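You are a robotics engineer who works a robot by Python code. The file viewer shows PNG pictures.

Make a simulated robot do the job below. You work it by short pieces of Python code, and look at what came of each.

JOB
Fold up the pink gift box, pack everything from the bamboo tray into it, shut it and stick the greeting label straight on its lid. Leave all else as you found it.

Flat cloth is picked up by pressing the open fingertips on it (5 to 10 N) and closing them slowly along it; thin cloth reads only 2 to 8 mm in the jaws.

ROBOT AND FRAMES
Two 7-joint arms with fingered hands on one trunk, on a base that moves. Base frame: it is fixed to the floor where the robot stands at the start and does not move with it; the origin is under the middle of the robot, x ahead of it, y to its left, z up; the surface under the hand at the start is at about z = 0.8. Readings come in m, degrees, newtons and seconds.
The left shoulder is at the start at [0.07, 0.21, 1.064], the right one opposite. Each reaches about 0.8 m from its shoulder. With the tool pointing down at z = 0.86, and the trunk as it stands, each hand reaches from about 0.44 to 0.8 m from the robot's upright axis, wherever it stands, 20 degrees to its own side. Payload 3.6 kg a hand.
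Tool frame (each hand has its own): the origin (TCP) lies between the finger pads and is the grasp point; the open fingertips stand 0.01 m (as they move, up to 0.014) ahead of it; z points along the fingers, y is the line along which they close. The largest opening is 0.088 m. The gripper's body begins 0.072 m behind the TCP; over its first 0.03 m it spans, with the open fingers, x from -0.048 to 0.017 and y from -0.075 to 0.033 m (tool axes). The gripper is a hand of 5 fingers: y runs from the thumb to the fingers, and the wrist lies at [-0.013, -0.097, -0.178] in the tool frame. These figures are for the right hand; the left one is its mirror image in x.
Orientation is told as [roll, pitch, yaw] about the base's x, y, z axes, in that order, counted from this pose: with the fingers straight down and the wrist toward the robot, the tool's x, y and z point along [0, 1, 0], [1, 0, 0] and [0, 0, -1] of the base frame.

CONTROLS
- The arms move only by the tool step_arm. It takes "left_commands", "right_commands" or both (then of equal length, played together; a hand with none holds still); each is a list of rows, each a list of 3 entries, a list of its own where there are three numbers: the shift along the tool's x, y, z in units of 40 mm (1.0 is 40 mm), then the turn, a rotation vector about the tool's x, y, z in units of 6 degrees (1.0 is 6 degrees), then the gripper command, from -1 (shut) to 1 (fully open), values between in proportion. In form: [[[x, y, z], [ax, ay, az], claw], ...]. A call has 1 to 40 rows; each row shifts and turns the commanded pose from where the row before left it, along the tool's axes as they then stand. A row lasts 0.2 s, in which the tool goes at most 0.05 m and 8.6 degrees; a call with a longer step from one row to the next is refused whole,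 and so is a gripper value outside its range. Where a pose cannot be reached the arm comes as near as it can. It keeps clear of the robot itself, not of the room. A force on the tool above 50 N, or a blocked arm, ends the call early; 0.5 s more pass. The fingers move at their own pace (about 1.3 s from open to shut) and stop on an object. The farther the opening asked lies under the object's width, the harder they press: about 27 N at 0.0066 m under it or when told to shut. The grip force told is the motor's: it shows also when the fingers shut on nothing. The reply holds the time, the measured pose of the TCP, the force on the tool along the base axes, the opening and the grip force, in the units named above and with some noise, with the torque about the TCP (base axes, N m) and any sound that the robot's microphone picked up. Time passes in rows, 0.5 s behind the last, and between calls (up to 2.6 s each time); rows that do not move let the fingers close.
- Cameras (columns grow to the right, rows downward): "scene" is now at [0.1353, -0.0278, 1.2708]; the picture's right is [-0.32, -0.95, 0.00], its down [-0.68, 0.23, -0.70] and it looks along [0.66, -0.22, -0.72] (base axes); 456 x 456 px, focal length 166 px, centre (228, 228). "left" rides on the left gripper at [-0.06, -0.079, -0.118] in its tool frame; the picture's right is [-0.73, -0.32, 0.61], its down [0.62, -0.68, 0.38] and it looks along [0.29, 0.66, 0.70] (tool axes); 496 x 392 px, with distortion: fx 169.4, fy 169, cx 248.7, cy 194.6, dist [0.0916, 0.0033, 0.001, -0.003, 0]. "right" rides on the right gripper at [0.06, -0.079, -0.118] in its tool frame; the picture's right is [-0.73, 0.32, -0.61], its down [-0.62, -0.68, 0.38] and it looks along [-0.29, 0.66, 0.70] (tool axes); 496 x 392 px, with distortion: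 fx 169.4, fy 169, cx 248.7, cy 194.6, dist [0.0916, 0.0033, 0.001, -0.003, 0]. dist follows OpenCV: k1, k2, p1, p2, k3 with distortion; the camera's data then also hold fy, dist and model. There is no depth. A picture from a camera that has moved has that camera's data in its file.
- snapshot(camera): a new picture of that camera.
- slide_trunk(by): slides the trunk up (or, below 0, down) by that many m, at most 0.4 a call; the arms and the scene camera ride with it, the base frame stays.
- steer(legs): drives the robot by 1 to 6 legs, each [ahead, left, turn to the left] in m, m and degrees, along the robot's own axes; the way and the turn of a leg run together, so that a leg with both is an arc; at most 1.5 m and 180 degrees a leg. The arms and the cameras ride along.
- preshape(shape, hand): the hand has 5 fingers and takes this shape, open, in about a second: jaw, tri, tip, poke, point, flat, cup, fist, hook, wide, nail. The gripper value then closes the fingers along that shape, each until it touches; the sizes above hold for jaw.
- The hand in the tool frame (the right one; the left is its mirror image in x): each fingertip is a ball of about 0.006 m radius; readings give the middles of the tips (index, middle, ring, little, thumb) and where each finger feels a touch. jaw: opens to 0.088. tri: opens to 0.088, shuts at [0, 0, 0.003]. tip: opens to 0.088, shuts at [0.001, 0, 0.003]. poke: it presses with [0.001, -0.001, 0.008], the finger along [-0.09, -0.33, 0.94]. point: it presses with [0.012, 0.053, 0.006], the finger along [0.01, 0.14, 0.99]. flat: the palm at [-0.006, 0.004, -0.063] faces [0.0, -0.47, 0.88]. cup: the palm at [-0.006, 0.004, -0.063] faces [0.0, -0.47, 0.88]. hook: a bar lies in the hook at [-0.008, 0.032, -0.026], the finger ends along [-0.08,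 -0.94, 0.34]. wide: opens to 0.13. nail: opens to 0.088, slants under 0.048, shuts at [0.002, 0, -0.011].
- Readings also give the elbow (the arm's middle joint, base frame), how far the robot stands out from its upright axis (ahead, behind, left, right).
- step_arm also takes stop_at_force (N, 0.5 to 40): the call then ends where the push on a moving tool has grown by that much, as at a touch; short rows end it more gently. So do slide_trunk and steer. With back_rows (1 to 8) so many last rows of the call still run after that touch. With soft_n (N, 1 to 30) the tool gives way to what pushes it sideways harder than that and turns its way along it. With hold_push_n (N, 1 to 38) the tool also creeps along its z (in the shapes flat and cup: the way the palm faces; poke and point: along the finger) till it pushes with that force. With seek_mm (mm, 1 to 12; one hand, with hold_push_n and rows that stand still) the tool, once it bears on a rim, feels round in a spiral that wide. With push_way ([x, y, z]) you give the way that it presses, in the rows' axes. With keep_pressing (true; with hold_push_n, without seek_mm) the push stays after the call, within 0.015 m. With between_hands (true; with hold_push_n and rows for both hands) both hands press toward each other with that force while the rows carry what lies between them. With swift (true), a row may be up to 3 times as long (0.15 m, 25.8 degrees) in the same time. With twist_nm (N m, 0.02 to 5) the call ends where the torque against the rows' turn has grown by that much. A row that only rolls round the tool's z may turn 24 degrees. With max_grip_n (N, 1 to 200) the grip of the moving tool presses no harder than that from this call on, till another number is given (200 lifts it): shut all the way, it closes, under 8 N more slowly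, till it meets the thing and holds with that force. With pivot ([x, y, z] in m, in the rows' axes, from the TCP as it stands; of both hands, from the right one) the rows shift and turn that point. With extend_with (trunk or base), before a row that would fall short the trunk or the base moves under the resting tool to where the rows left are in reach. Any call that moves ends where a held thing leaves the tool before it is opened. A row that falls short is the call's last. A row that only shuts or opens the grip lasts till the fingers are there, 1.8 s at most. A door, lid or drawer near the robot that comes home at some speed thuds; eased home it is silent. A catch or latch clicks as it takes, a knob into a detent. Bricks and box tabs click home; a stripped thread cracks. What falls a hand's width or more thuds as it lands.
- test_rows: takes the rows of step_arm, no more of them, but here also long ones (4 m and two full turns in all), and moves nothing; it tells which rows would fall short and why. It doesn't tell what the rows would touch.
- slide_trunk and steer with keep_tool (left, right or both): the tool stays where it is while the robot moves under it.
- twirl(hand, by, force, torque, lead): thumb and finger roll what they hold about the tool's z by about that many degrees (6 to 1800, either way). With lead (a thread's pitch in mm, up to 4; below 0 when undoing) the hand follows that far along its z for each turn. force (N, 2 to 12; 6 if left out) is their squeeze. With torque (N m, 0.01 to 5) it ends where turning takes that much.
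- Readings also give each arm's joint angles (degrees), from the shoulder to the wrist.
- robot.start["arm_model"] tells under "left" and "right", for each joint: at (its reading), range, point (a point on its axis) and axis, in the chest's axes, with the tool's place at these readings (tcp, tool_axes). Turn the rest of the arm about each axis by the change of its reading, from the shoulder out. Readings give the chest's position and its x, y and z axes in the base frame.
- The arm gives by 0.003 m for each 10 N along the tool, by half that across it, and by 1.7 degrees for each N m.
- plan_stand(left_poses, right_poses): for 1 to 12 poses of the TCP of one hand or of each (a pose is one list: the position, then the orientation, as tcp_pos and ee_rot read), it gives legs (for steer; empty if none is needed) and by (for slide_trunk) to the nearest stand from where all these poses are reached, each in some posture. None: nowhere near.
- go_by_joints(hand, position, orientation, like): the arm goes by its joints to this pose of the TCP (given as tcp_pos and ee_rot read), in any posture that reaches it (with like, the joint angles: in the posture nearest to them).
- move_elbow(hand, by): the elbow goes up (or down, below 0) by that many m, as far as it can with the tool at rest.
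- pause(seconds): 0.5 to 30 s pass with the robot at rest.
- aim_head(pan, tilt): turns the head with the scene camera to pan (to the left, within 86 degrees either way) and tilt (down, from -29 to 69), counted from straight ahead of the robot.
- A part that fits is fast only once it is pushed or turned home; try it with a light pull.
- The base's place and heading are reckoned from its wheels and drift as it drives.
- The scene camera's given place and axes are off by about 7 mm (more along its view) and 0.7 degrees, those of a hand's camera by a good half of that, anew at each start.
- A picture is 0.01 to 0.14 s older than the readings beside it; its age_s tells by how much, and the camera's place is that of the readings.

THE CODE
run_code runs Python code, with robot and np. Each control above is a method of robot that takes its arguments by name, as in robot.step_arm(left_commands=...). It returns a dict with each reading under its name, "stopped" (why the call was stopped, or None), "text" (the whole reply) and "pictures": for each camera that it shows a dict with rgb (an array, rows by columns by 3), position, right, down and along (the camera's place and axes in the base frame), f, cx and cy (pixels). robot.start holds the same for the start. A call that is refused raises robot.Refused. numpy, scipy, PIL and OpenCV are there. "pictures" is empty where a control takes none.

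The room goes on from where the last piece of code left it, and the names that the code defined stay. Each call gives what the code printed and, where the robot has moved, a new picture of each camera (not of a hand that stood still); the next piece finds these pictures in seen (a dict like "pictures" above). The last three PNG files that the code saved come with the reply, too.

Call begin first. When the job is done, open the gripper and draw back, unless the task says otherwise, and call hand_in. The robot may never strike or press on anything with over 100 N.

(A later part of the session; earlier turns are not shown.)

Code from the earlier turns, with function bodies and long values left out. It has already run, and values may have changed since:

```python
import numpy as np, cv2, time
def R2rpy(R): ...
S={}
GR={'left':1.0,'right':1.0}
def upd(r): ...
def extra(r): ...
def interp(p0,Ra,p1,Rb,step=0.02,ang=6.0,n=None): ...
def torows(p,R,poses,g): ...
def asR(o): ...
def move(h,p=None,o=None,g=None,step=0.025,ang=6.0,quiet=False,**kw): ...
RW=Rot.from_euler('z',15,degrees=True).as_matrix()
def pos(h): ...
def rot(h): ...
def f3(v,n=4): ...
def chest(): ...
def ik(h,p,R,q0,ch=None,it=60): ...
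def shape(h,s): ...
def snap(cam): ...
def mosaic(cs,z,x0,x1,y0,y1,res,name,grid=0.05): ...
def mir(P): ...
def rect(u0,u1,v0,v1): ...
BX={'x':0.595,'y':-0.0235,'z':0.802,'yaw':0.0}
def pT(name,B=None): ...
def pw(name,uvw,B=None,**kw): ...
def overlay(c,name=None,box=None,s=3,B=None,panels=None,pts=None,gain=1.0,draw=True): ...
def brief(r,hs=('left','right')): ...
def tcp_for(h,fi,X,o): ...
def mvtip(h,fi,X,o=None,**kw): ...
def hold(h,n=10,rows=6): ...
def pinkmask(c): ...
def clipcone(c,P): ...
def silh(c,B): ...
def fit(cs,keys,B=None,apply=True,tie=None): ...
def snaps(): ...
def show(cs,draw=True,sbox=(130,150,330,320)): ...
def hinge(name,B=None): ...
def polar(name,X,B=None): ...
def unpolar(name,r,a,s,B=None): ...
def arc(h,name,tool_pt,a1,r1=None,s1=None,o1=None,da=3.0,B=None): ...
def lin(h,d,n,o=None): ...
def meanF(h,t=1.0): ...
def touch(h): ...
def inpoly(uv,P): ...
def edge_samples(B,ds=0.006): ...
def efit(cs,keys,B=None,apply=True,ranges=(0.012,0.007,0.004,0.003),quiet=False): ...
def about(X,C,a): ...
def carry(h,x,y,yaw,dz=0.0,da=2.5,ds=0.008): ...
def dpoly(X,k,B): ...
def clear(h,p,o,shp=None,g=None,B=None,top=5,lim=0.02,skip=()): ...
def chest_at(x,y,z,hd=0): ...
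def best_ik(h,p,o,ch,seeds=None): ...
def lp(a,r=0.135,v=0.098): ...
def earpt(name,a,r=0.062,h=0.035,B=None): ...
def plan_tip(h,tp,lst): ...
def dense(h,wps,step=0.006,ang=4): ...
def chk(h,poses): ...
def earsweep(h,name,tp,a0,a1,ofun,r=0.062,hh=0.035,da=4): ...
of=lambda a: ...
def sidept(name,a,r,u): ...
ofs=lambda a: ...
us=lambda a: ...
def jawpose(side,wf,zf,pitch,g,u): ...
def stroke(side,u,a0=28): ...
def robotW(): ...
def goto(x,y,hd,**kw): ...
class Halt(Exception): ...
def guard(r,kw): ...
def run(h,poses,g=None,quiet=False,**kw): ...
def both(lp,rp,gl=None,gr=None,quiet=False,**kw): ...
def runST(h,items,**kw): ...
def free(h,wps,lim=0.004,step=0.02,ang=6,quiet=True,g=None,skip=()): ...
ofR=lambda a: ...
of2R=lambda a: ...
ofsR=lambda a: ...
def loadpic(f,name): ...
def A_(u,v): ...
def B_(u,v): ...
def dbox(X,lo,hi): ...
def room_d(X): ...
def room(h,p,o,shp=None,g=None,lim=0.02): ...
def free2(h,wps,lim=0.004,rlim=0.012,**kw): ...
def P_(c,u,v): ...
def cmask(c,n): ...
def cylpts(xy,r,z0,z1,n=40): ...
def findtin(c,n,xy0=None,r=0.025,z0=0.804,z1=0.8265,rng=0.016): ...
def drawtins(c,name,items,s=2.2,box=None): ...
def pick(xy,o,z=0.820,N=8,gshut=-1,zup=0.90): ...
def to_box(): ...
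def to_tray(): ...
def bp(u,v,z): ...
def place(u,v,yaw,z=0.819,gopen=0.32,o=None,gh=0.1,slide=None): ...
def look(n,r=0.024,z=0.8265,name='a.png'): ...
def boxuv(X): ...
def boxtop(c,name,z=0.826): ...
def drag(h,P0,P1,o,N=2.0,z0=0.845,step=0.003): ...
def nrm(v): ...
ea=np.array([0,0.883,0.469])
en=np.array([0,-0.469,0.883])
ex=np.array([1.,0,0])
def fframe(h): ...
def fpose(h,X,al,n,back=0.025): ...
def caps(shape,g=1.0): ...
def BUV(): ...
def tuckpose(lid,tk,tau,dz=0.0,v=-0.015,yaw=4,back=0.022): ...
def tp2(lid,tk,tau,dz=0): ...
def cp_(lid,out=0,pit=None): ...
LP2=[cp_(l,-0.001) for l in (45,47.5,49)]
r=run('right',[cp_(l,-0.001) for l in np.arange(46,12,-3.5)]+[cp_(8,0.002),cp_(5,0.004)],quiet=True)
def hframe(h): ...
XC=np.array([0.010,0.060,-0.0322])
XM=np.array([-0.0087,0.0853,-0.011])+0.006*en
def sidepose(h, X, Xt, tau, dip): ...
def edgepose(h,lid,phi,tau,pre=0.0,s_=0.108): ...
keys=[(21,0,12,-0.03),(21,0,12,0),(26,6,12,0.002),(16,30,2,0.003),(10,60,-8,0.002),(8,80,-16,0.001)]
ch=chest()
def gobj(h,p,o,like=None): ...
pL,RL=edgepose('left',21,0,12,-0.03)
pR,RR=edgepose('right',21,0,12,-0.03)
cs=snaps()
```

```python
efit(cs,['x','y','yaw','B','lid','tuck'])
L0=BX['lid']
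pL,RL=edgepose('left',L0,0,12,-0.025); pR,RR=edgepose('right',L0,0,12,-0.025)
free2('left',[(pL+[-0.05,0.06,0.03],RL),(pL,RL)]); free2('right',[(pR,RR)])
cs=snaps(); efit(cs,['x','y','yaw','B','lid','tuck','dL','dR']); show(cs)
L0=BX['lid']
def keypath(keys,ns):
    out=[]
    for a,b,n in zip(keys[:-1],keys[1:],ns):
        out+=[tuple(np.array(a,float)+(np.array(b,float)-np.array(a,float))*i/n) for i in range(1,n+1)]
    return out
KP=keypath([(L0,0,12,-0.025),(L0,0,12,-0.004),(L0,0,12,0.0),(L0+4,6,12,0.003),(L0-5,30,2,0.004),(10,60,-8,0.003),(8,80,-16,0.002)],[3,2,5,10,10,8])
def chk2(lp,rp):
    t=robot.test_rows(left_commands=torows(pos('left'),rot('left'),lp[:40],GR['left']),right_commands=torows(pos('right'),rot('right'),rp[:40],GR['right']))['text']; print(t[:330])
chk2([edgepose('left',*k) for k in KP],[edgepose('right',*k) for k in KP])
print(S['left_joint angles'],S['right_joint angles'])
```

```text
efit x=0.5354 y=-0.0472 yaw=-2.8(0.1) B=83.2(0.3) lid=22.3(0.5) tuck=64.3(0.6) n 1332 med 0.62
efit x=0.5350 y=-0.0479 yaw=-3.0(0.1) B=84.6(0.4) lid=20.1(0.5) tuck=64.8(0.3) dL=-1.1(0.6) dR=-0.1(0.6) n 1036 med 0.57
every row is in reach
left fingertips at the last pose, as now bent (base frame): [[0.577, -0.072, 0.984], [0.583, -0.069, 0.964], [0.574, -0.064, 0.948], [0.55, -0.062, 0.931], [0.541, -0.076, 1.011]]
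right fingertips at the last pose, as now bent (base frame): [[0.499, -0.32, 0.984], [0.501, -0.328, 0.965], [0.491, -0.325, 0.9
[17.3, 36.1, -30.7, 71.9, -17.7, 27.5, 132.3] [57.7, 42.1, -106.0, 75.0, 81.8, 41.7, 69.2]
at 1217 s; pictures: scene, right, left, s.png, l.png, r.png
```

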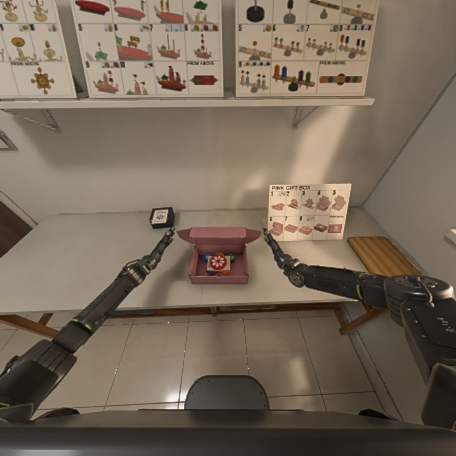

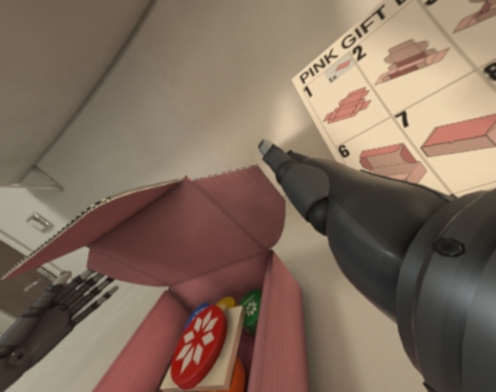

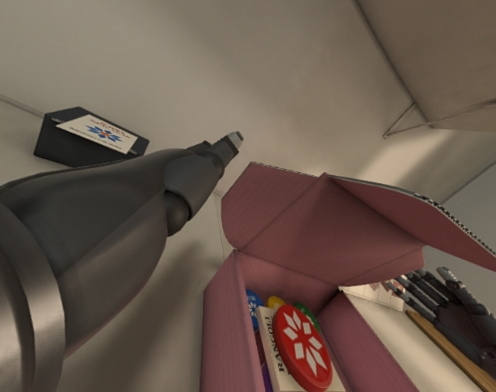

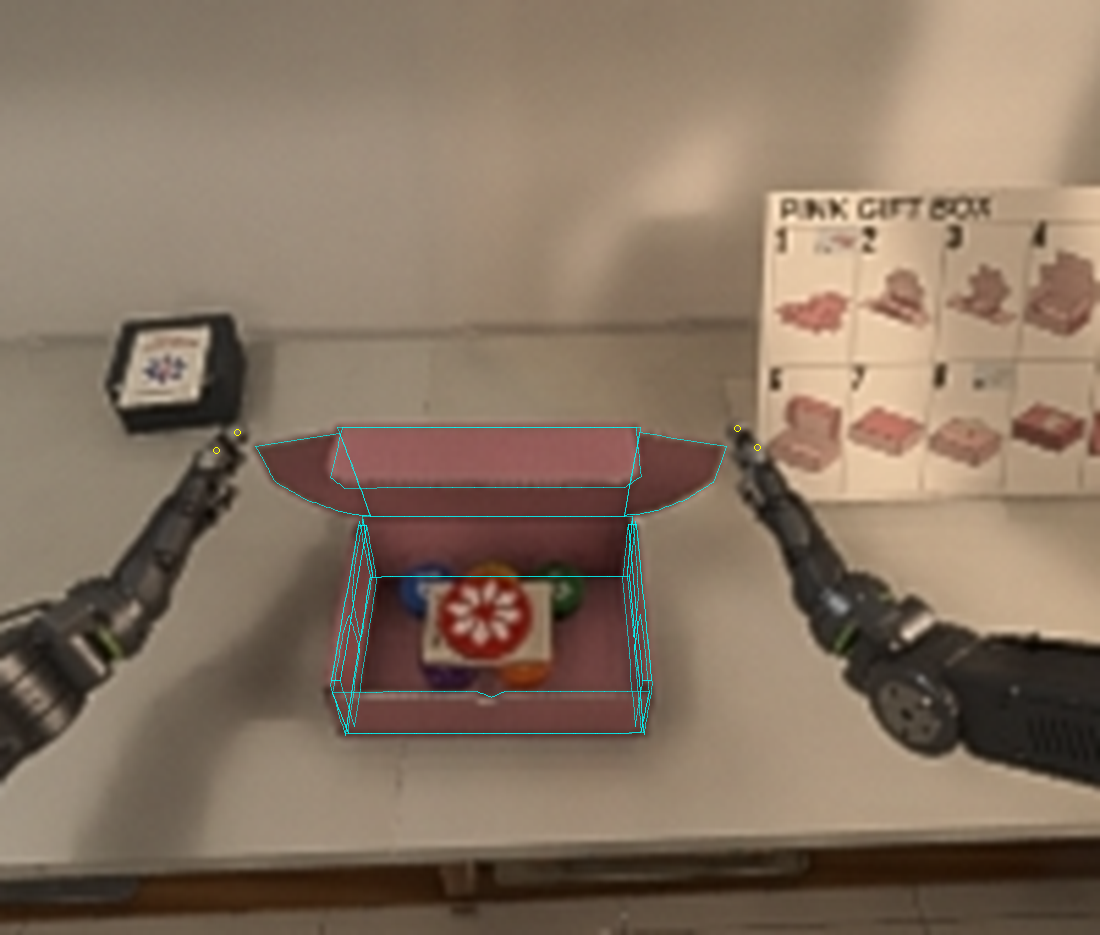

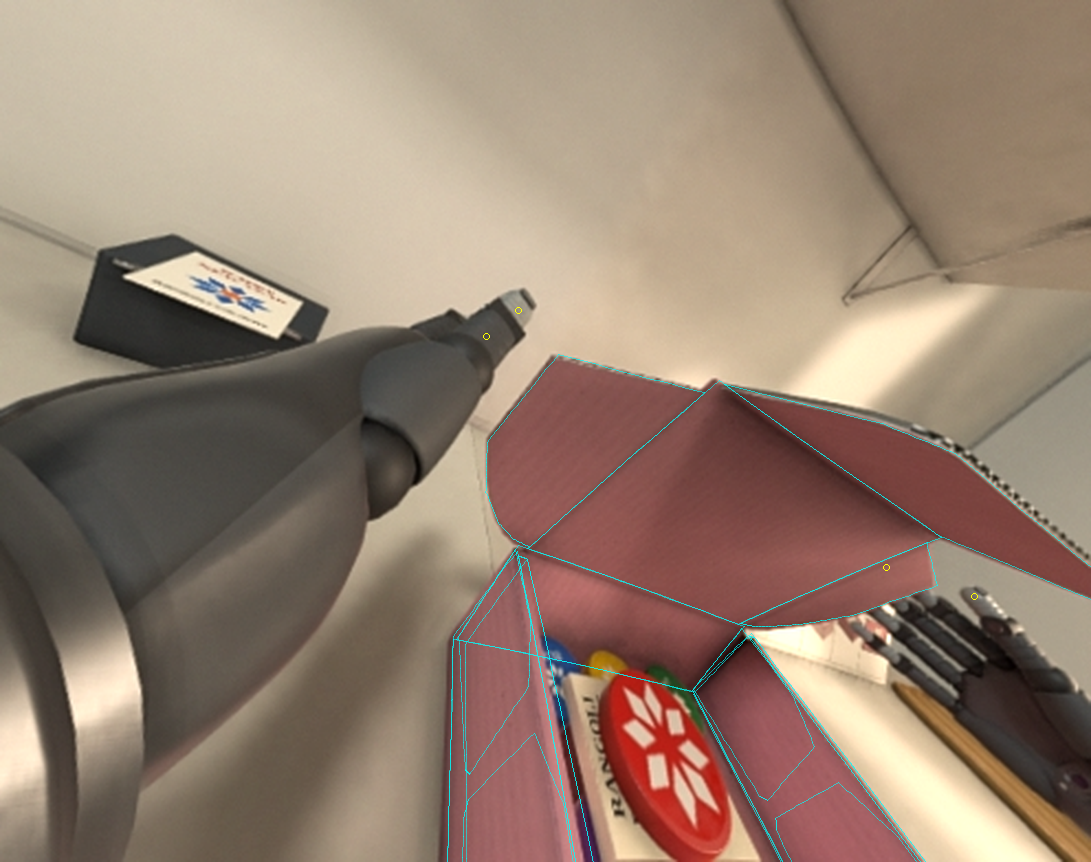

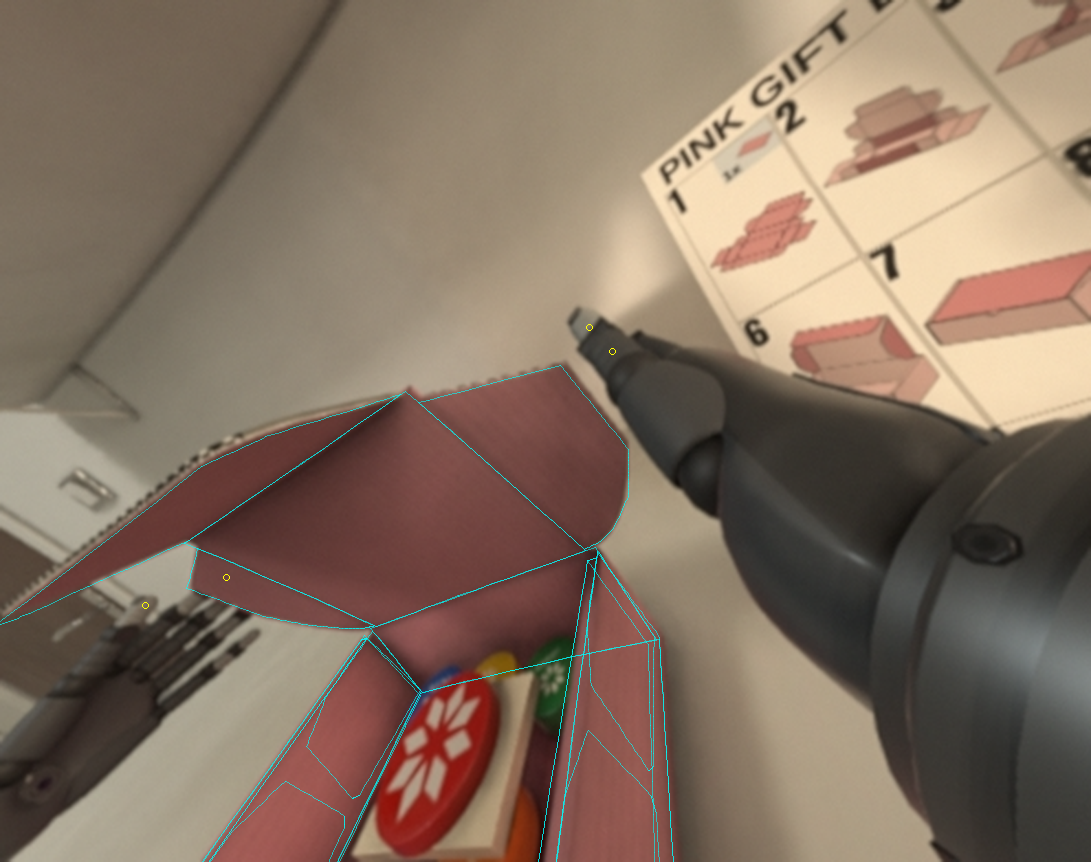

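```python
BREF=dict(BX)
LPs=[edgepose('left',*k) for k in KP]; RPs=[edgepose('right',*k) for k in KP]
def status(t=1.0):
    r=upd(robot.pause(seconds=t))
    U,V,Z=BUV()
    for h in ('left','right'):
        F=meanF(h); print(h,'F(u,v,z)',f3([F@U,F@V,F[2]],2),touch(h),[l for l in extra(r) if 'heard' in l])
both(LPs[:5],RPs[:5],quiet=True); status()
both(LPs[5:10],RPs[5:10],quiet=True); status()
cs=snaps(); BX.update(lid=L0+6,dL=4,dR=4); efit(cs,['x','y','yaw','B','lid','dL','dR']); show(cs)
```

```text
left F(u,v,z) [0.01, 0.15, -0.19] [] []
right F(u,v,z) [0.05, -0.58, 0.17] ['right_touch: [[0.0099, 0.06, -0.0335], -, -, -, -]'] []
left F(u,v,z) [-0.15, 3.17, 0.4] ['left_touch: [[-0.0104, 0.0604, -0.0343], -, -, -, -]'] []
right F(u,v,z) [-0.08, -3.68, 0.65] ['right_touch: [[0.0108, 0.0571, -0.0355], -, -, -, -]'] []
efit x=0.5358 y=-0.0480 yaw=-2.7(0.2) B=85.4(0.4) lid=26.2(0.4) dL=1.1(0.6) dR=6.1(0.7) n 969 med 0.7
at 1226 s; pictures: scene, right, left, s.png, l.png, r.png
```

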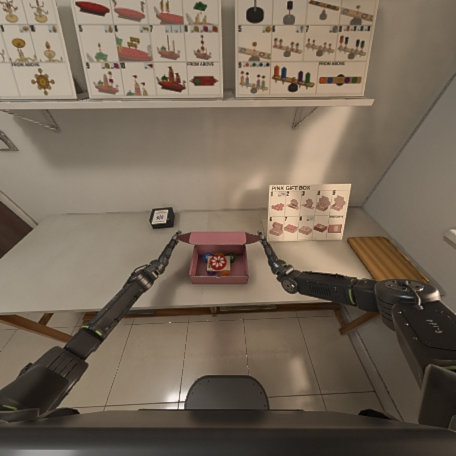

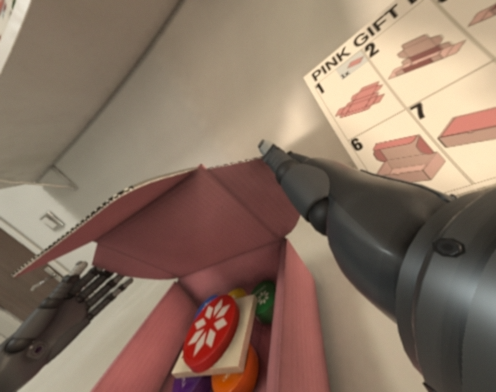

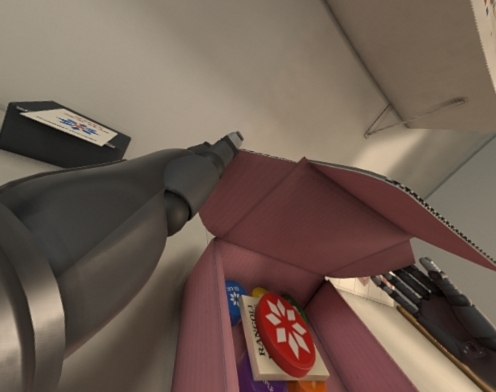

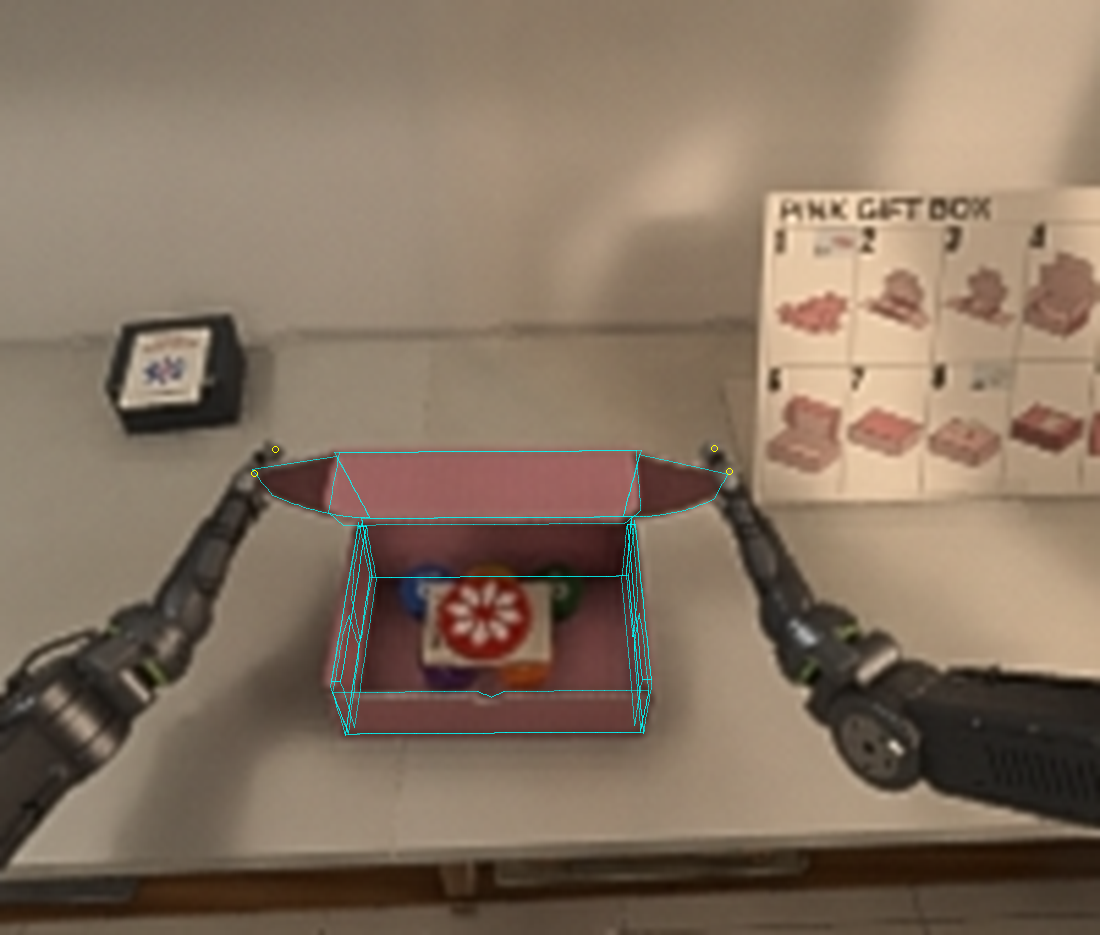

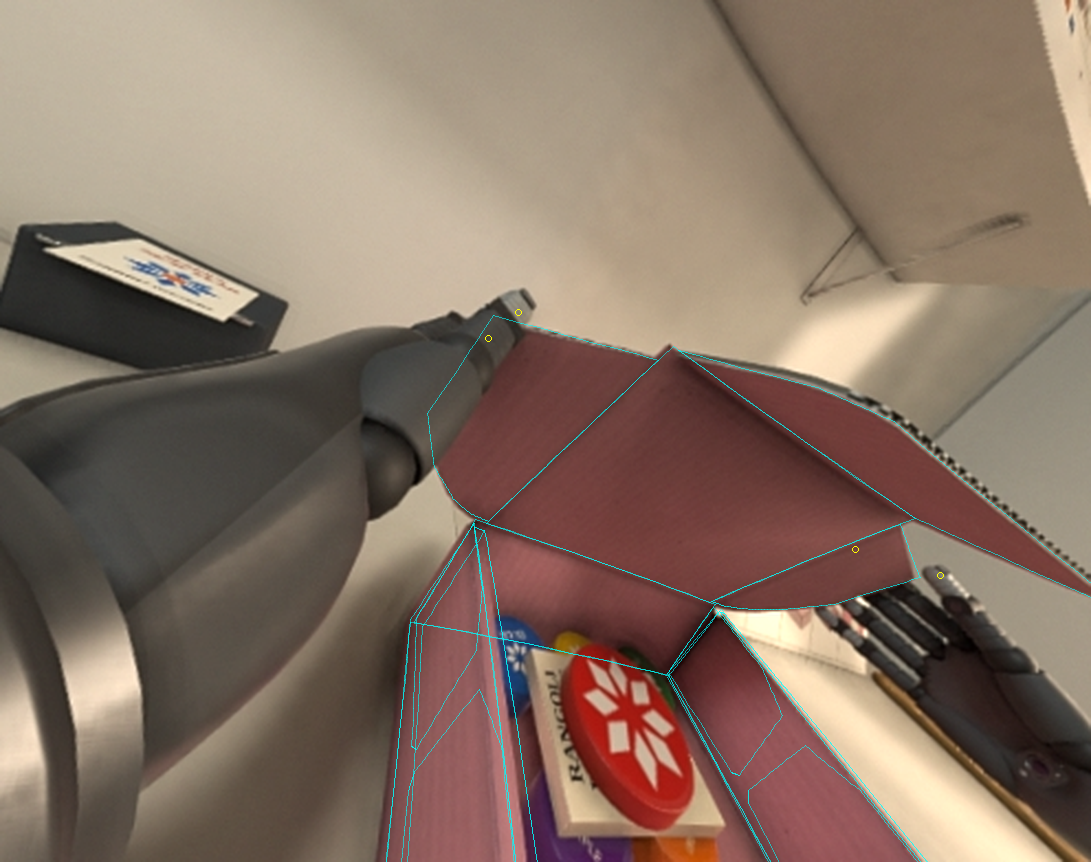

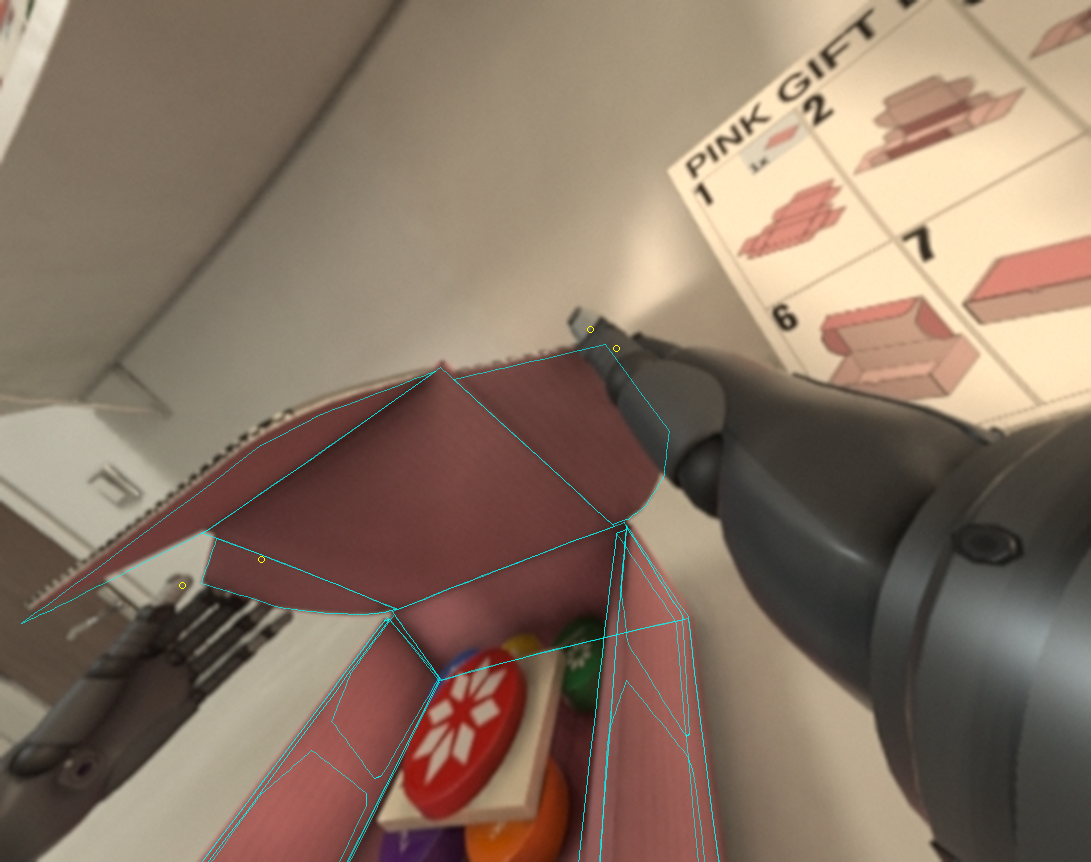

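```python
U,V,Z=BUV()
LPs=[(p-U*0.002,R) if i>=10 else (p,R) for i,(p,R) in enumerate(LPs)]
both(LPs[10:20],RPs[10:20],quiet=True); status()
cs=snaps(); BX.update(lid=L0,dL=22,dR=24); fit(cs,['lid','dL','dR']); efit(cs,['x','y','yaw','B','lid','dL','dR']); show(cs)
```

```text
left F(u,v,z) [-0.61, 3.54, 0.78] ['left_touch: [[-0.0102, 0.0532, -0.0357], -, -, -, -]'] []
right F(u,v,z) [-0.42, -2.11, -0.06] ['right_touch: [[0.011, 0.0543, -0.042], -, -, -, -]'] []
fit {'lid': 17.1, 'dL': 31.8, 'dR': 34.5} 21519 -> 16904
efit x=0.5321 y=-0.0480 yaw=-2.6(0.1) B=84.6(0.4) lid=18.1(0.4) dL=27.3(0.8) dR=31.8(0.9) n 943 med 0.64
at 1232 s; pictures: scene, right, left, s.png, l.png, r.png
```

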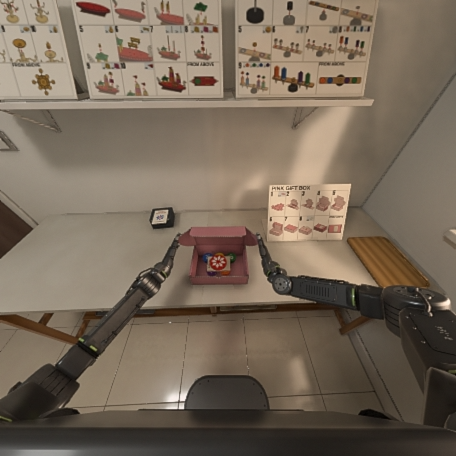

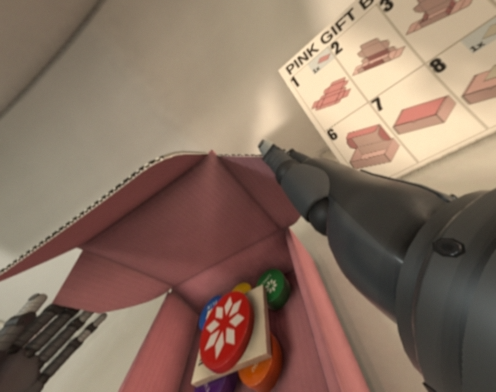

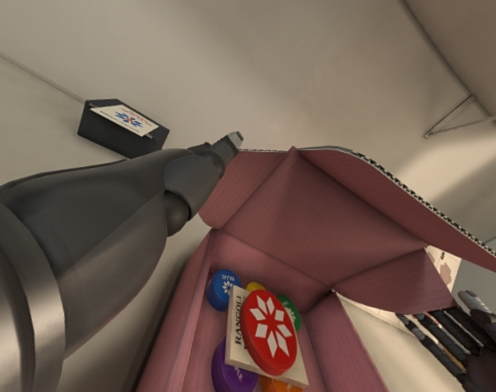

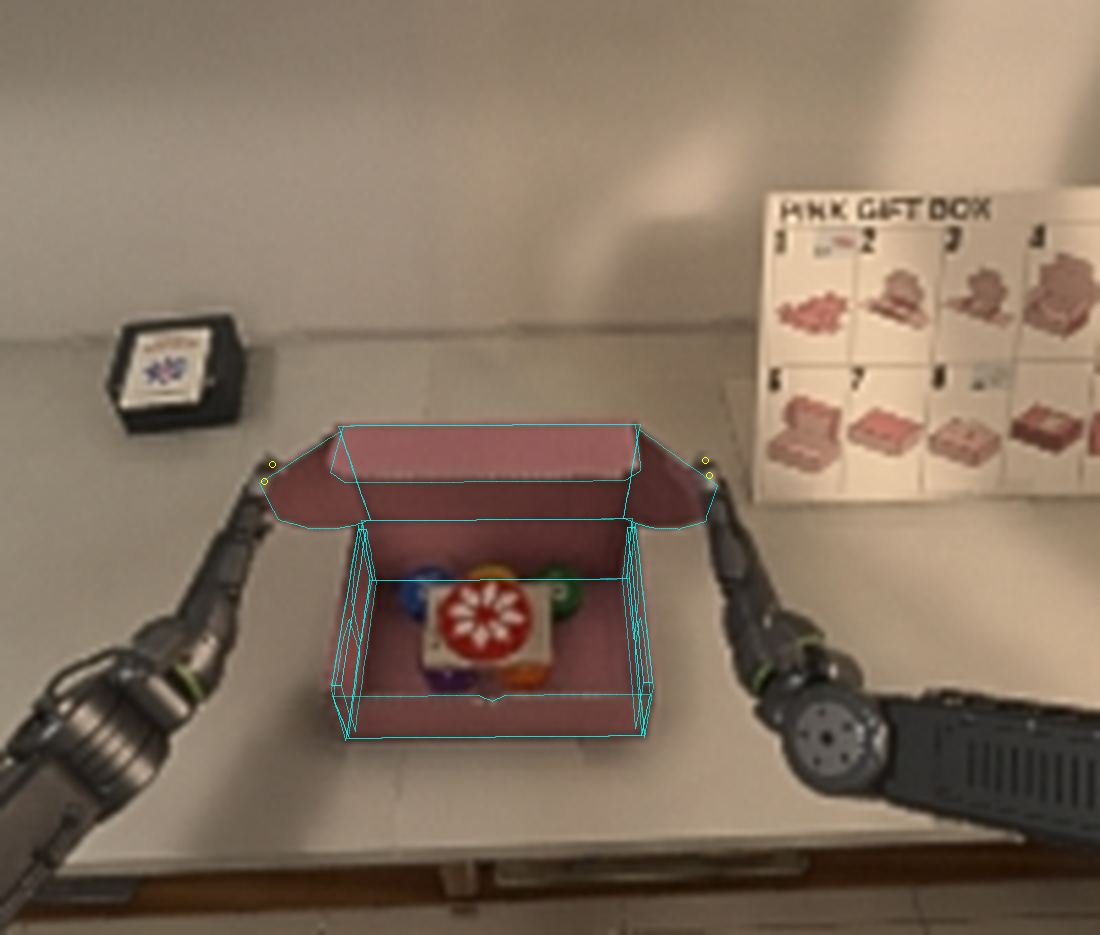

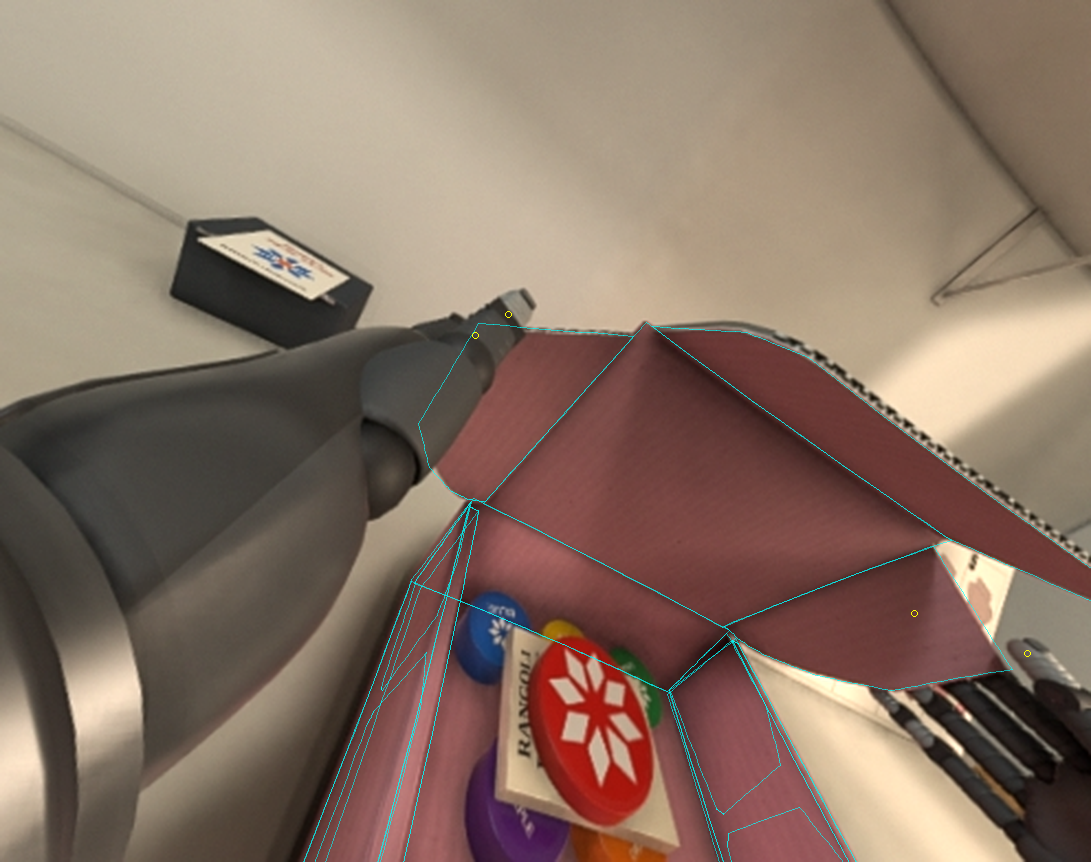

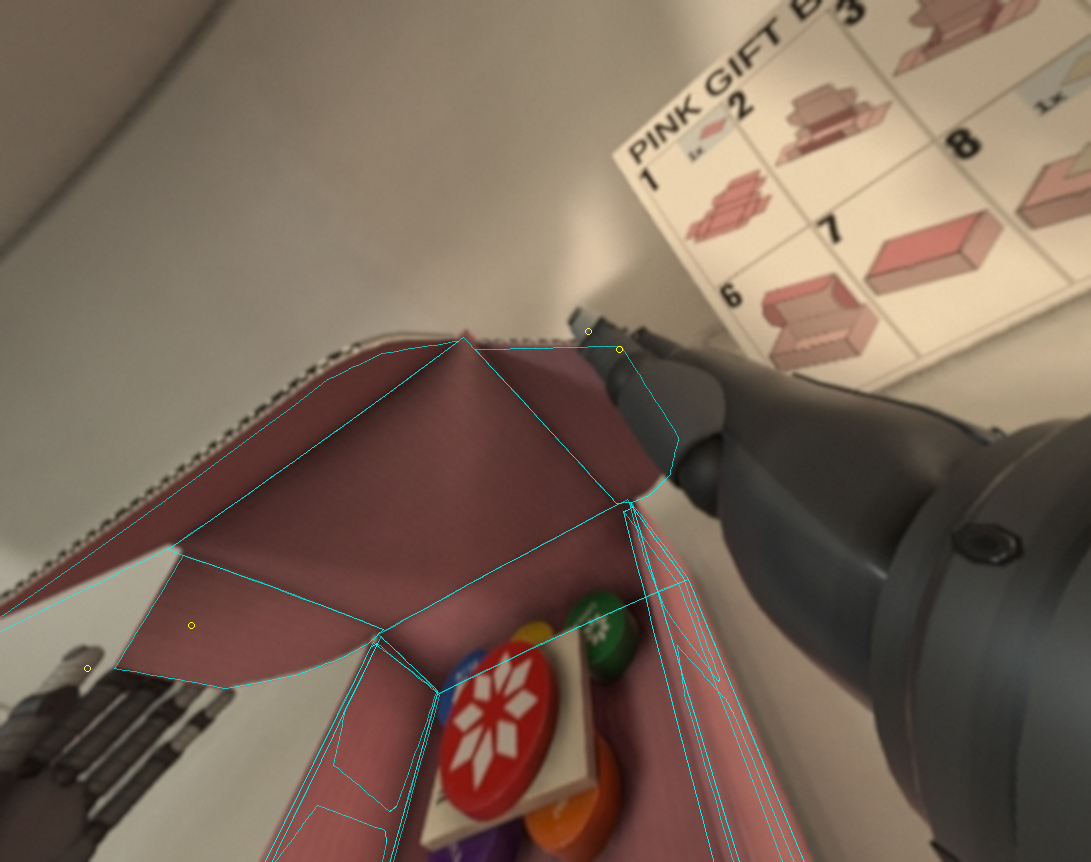

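```python
both(LPs[20:30],RPs[20:30],quiet=True); status()
cs=snaps(); BX.update(lid=13,dL=60,dR=60); fit(cs,['lid','dL','dR']); efit(cs,['x','y','yaw','B','lid','dL','dR']); show(cs)
```

```text
left F(u,v,z) [-0.12, 1.59, -0.2] ['left_touch: [[-0.0107, 0.0533, -0.0402], -, -, -, -]'] []
right F(u,v,z) [-0.51, -1.22, 0.37] ['right_touch: [[0.0118, 0.0554, -0.0423], -, -, -, -]'] []
fit {'lid': 13.8, 'dL': 64.5, 'dR': 60.8} 19130 -> 18765
efit x=0.5352 y=-0.0448 yaw=-3.4(0.1) B=85.2(0.3) lid=13.3(0.3) dL=67.7(0.9) dR=54.7(1.1) n 918 med 0.54
at 1239 s; pictures: scene, right, left, s.png, l.png, r.png
```

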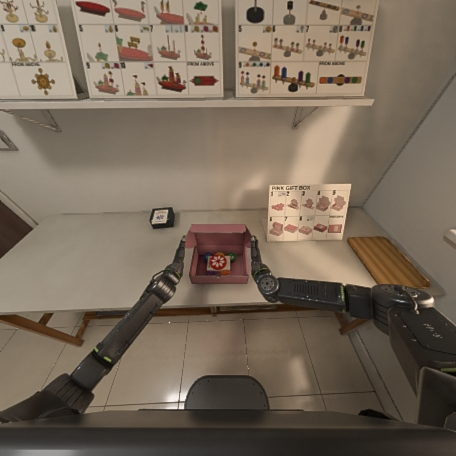

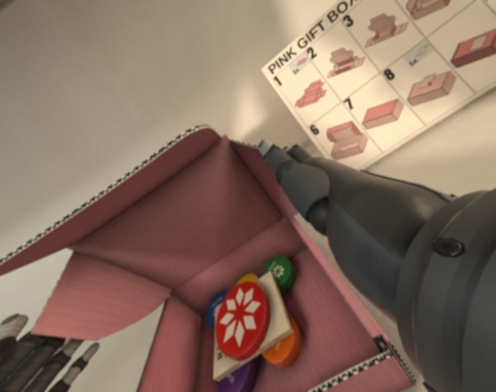

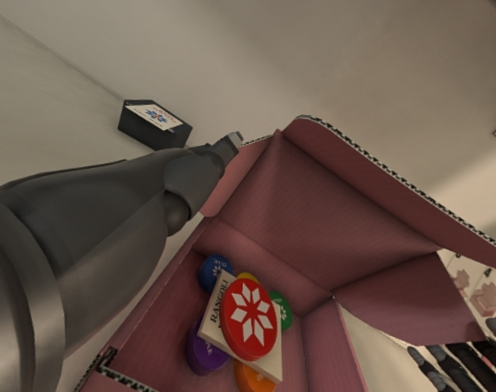

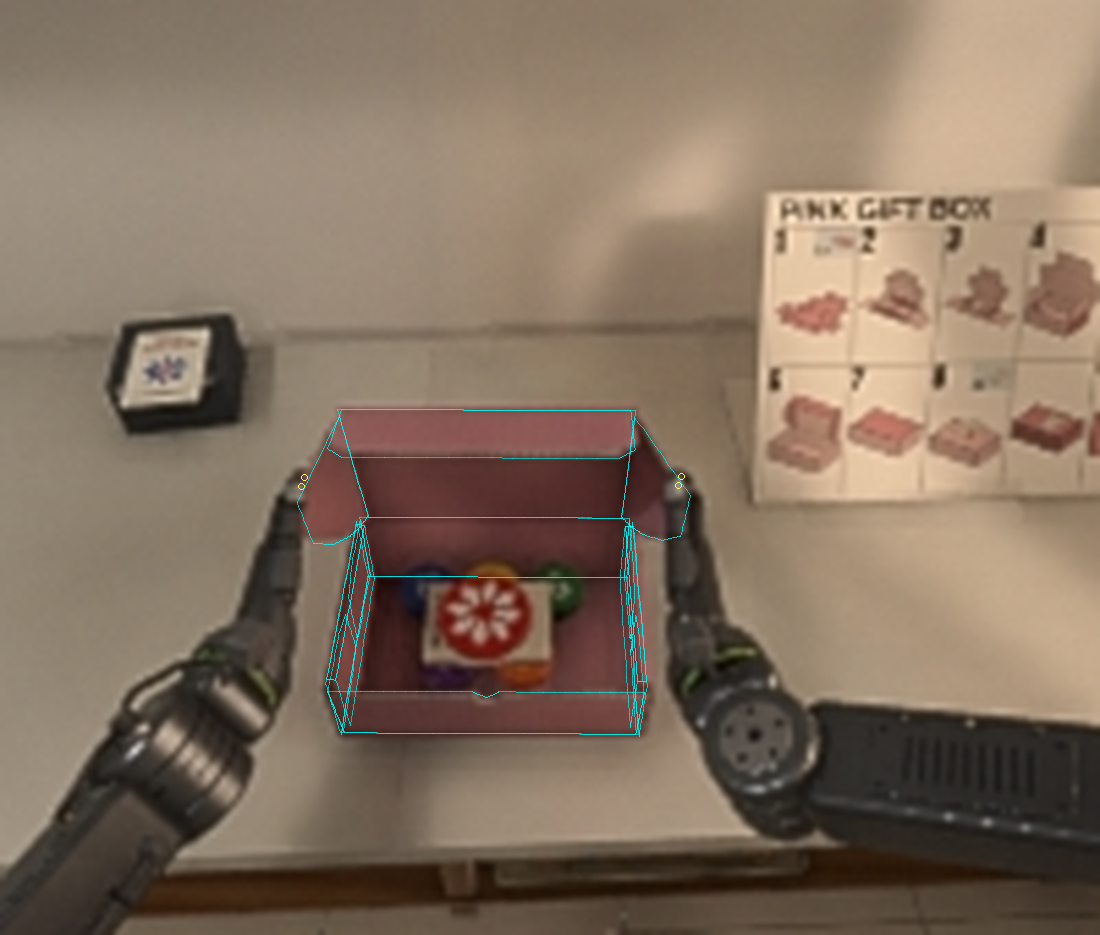

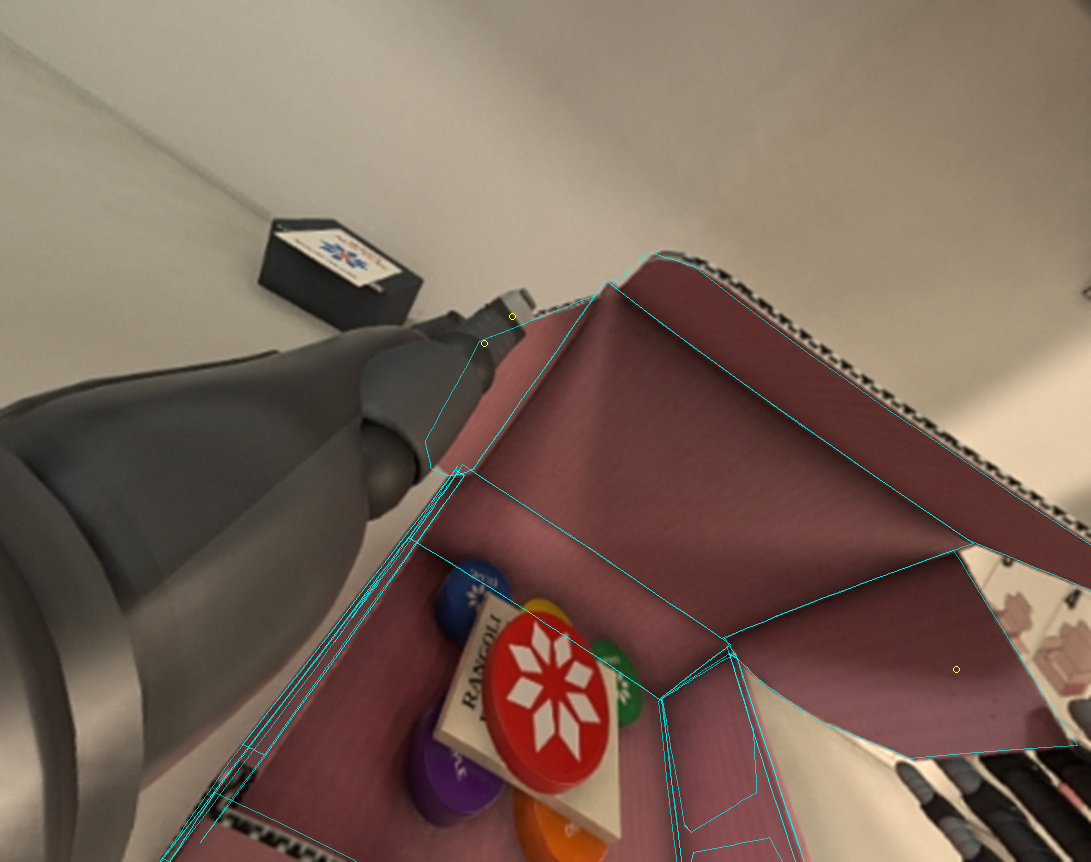

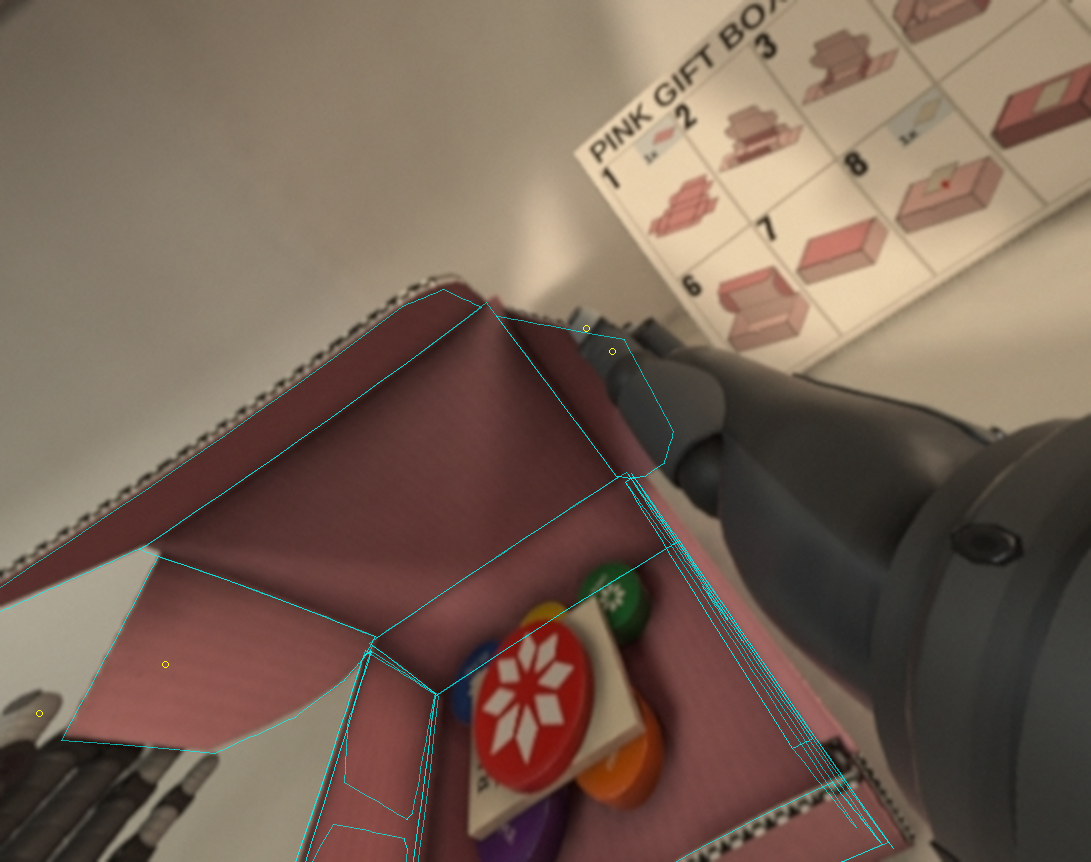

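```python
BX.update(x=0.535,y=-0.0478,yaw=-2.8,B=84.8)
efit(cs,['lid','dL','dR'])
PP=np.array([-0.006,0.004,-0.063])
def an(x,a,n): return np.array([x,0,0])+np.array([0,PP[1],PP[2]])+a*ea+n*en
FS={}
for nm,x0,x1,at,nt in (('ix',0.007,0.0095,0.0867,0.0032),('mi',-0.009,-0.0087,0.0962,0.0078),('ri',-0.023,-0.0267,0.0844,0.0108),('li',-0.037,-0.0456,0.0642,0.0129)):
    f=np.linspace(0,1,14); a=0.012+(at-0.012)*f; n=-0.009+(nt+0.009)*f**2.6 if nm=='ix' else -0.009+(nt+0.009)*f**2
    FS[nm]=np.array([an(x0+(x1-x0)*ff,aa,nn) for ff,aa,nn in zip(f,a,n)])
FS['th']=np.linspace([.028,.012,-.055],[.0424,.0426,-.0373],6)
def phi_of(h,p,R,lid,B=None):
    k='dL' if h=='left' else 'dR'; sx=np.array([1 if h=='right' else -1,1,1]); names=[n for n in FS for _ in FS[n]]; idx=[i for n in FS for i in range(len(FS[n]))]
    X=np.concatenate(list(FS.values()))*sx@R.T+p
    for ph in np.arange(125,0,-0.5):
        b=dict(B or BX,lid=lid); b[k]=ph; d=dpoly(X,k,b)-0.006
        if d.min()<0:
            j=np.argmin(d); Rr,t=pT(k,b); L=Rr.T@(X[j]-t); return ph,names[j],idx[j],'d%.3f s%.3f'%(abs(L[1])-0.1115,L[0]-0.157)
for h in ('left','right'): print(h,phi_of(h,pos(h),rot(h),BX['lid']))
def facepose(h,lid,phi,d,tau,s_=0.095,pre=0.001,dip=None):
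    U,V,Z=BUV(); s=1 if h=='left' else -1; k='dL' if s==1 else 'dR'
    X=pw(k,[0.157+s_,s*(0.1115+d),-0.003],lid=lid,**{k:phi})-s*V*pre
    return sidepose(h,X,XM,tau,8 if dip is None else dip)
for h,Ps in (('left',LPs),('right',RPs)):
    for i in (29,33,37): print(h,i,KP[i][:2],phi_of(h,*Ps[i],KP[i][0]+3))
    for a in ((10,86,0.033,-8),(10,93,0.028,2),(10,93,0.022,6)): print(h,a,phi_of(h,*facepose(h,*a),a[0]),f3(facepose(h,*a)[0]-Ps[37][0],3))
```

```text
efit lid=13.6(0.1) dL=63.6(0.9) dR=58.5(0.9) n 852 med 0.74
left (np.float64(70.0), 'li', 13, 'd0.070 s0.056')
right (np.float64(66.5), 'li', 13, 'd0.072 s0.056')
left 29 (np.float64(10.0), np.float64(60.0)) (np.float64(64.0), 'ix', 8, 'd0.071 s0.113')
left 33 (np.float64(9.0), np.float64(70.0)) (np.float64(73.5), 'ix', 8, 'd0.071 s0.113')
left 37 (np.float64(8.0), np.float64(80.0)) (np.float64(83.5), 'ix', 8, 'd0.071 s0.113')
left (10, 86, 0.033, -8) (np.float64(89.5), 'ri', 13, 'd0.049 s0.081') [-0.005, 0.001, 0.014]
left (10, 93, 0.028, 2) (np.float64(95.0), 'mi', 13, 'd0.027 s0.096') [-0.009, 0.009, 0.015]
left (10, 93, 0.022, 6) (np.float64(96.0), 'mi', 13, 'd0.020 s0.096') [-0.005, 0.014, 0.016]
right 29 (np.float64(10.0), np.float64(60.0)) (np.float64(63.5), 'ix', 8, 'd0.070 s0.112')
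right 33 (np.float64(9.0), np.float64(70.0)) (np.float64(73.5), 'ix', 8, 'd0.070 s0.113')
right 37 (np.float64(8.0), np.float64(80.0)) (np.float64(83.0), 'ix', 8, 'd0.070 s0.113')
right (10, 86, 0.033, -8) (np.float64(89.5), 'ri', 13, 'd0.049 s0.081') [-0.007, 0.0, 0.014]
right (10, 93, 0.028, 2) (np.float64(95.0), 'mi', 13, 'd0.027 s0.096') [-0.011, -0.008, 0.015]
right (10, 93, 0.022, 6) (np.float64(96.0), 'mi', 13, 'd0.020 s0.096') [-0.008, -0.013, 0.016]
at 1239 s; pictures: none, as the robot has not moved
```

```python
both(LPs[30:],RPs[30:],quiet=True); status(0.6)
def path2(wl,wr,n):
    out={'left':[],'right':[]}
    for h,w in (('left',wl),('right',wr)):
        p,R=pos(h),rot(h)
        for (q,Q),k in zip(w,n): out[h]+=interp(p,R,q,Q,n=k); p,R=q,Q
    return out['left'],out['right']
A_1=[(10,86,0.033,-8),(10,92,0.026,3)]
lp,rp=path2([facepose('left',*a) for a in A_1],[facepose('right',*a) for a in A_1],[6,8])
chk2(lp,rp); both(lp,rp,quiet=True); status()
cs=snaps(); BX.update(lid=11,dL=93,dR=93); efit(cs,['B','lid','dL','dR']); show(cs)
for h in ('left','right'): print(h,phi_of(h,pos(h),rot(h),BX['lid']))
```

```text
left F(u,v,z) [-0.22, 1.25, -0.03] ['left_touch: [[-0.0115, 0.0551, -0.0396], -, -, -, -]'] []
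right F(u,v,z) [-0.65, -1.48, 0.64] ['right_touch: [[0.0112, 0.0496, -0.0354], -, -, -, -]'] []
every row is in reach
left fingertips at the last pose, as now bent (base frame): [[0.586, -0.082, 0.995], [0.593, -0.082, 0.975], [0.585, -0.075, 0.959], [0.564, -0.062, 0.944], [0.552, -0.074, 1.024]]
right fingertips at the last pose, as now bent (base frame): [[0.512, -0.31, 0.993], [0.517, -0.319, 0.974], [0.506, -0.319, 0.
left F(u,v,z) [-0.14, 2.86, -0.07] ['left_touch: [[-0.0112, 0.078, -0.017], -, -, -, -]'] []
right F(u,v,z) [0.04, -1.78, -0.08] ['right_touch: [[0.0104, 0.0785, -0.0168], -, -, -, -]'] []
efit B=85.4(0.3) lid=13.3(0.4) dL=90.3(0.5) dR=90.6(0.6) n 932 med 0.67
left (np.float64(91.0), 'mi', 13, 'd0.018 s0.097')
right (np.float64(96.5), 'mi', 13, 'd0.018 s0.096')
at 1251 s; pictures: scene, right, left, s.png, l.png, r.png
```

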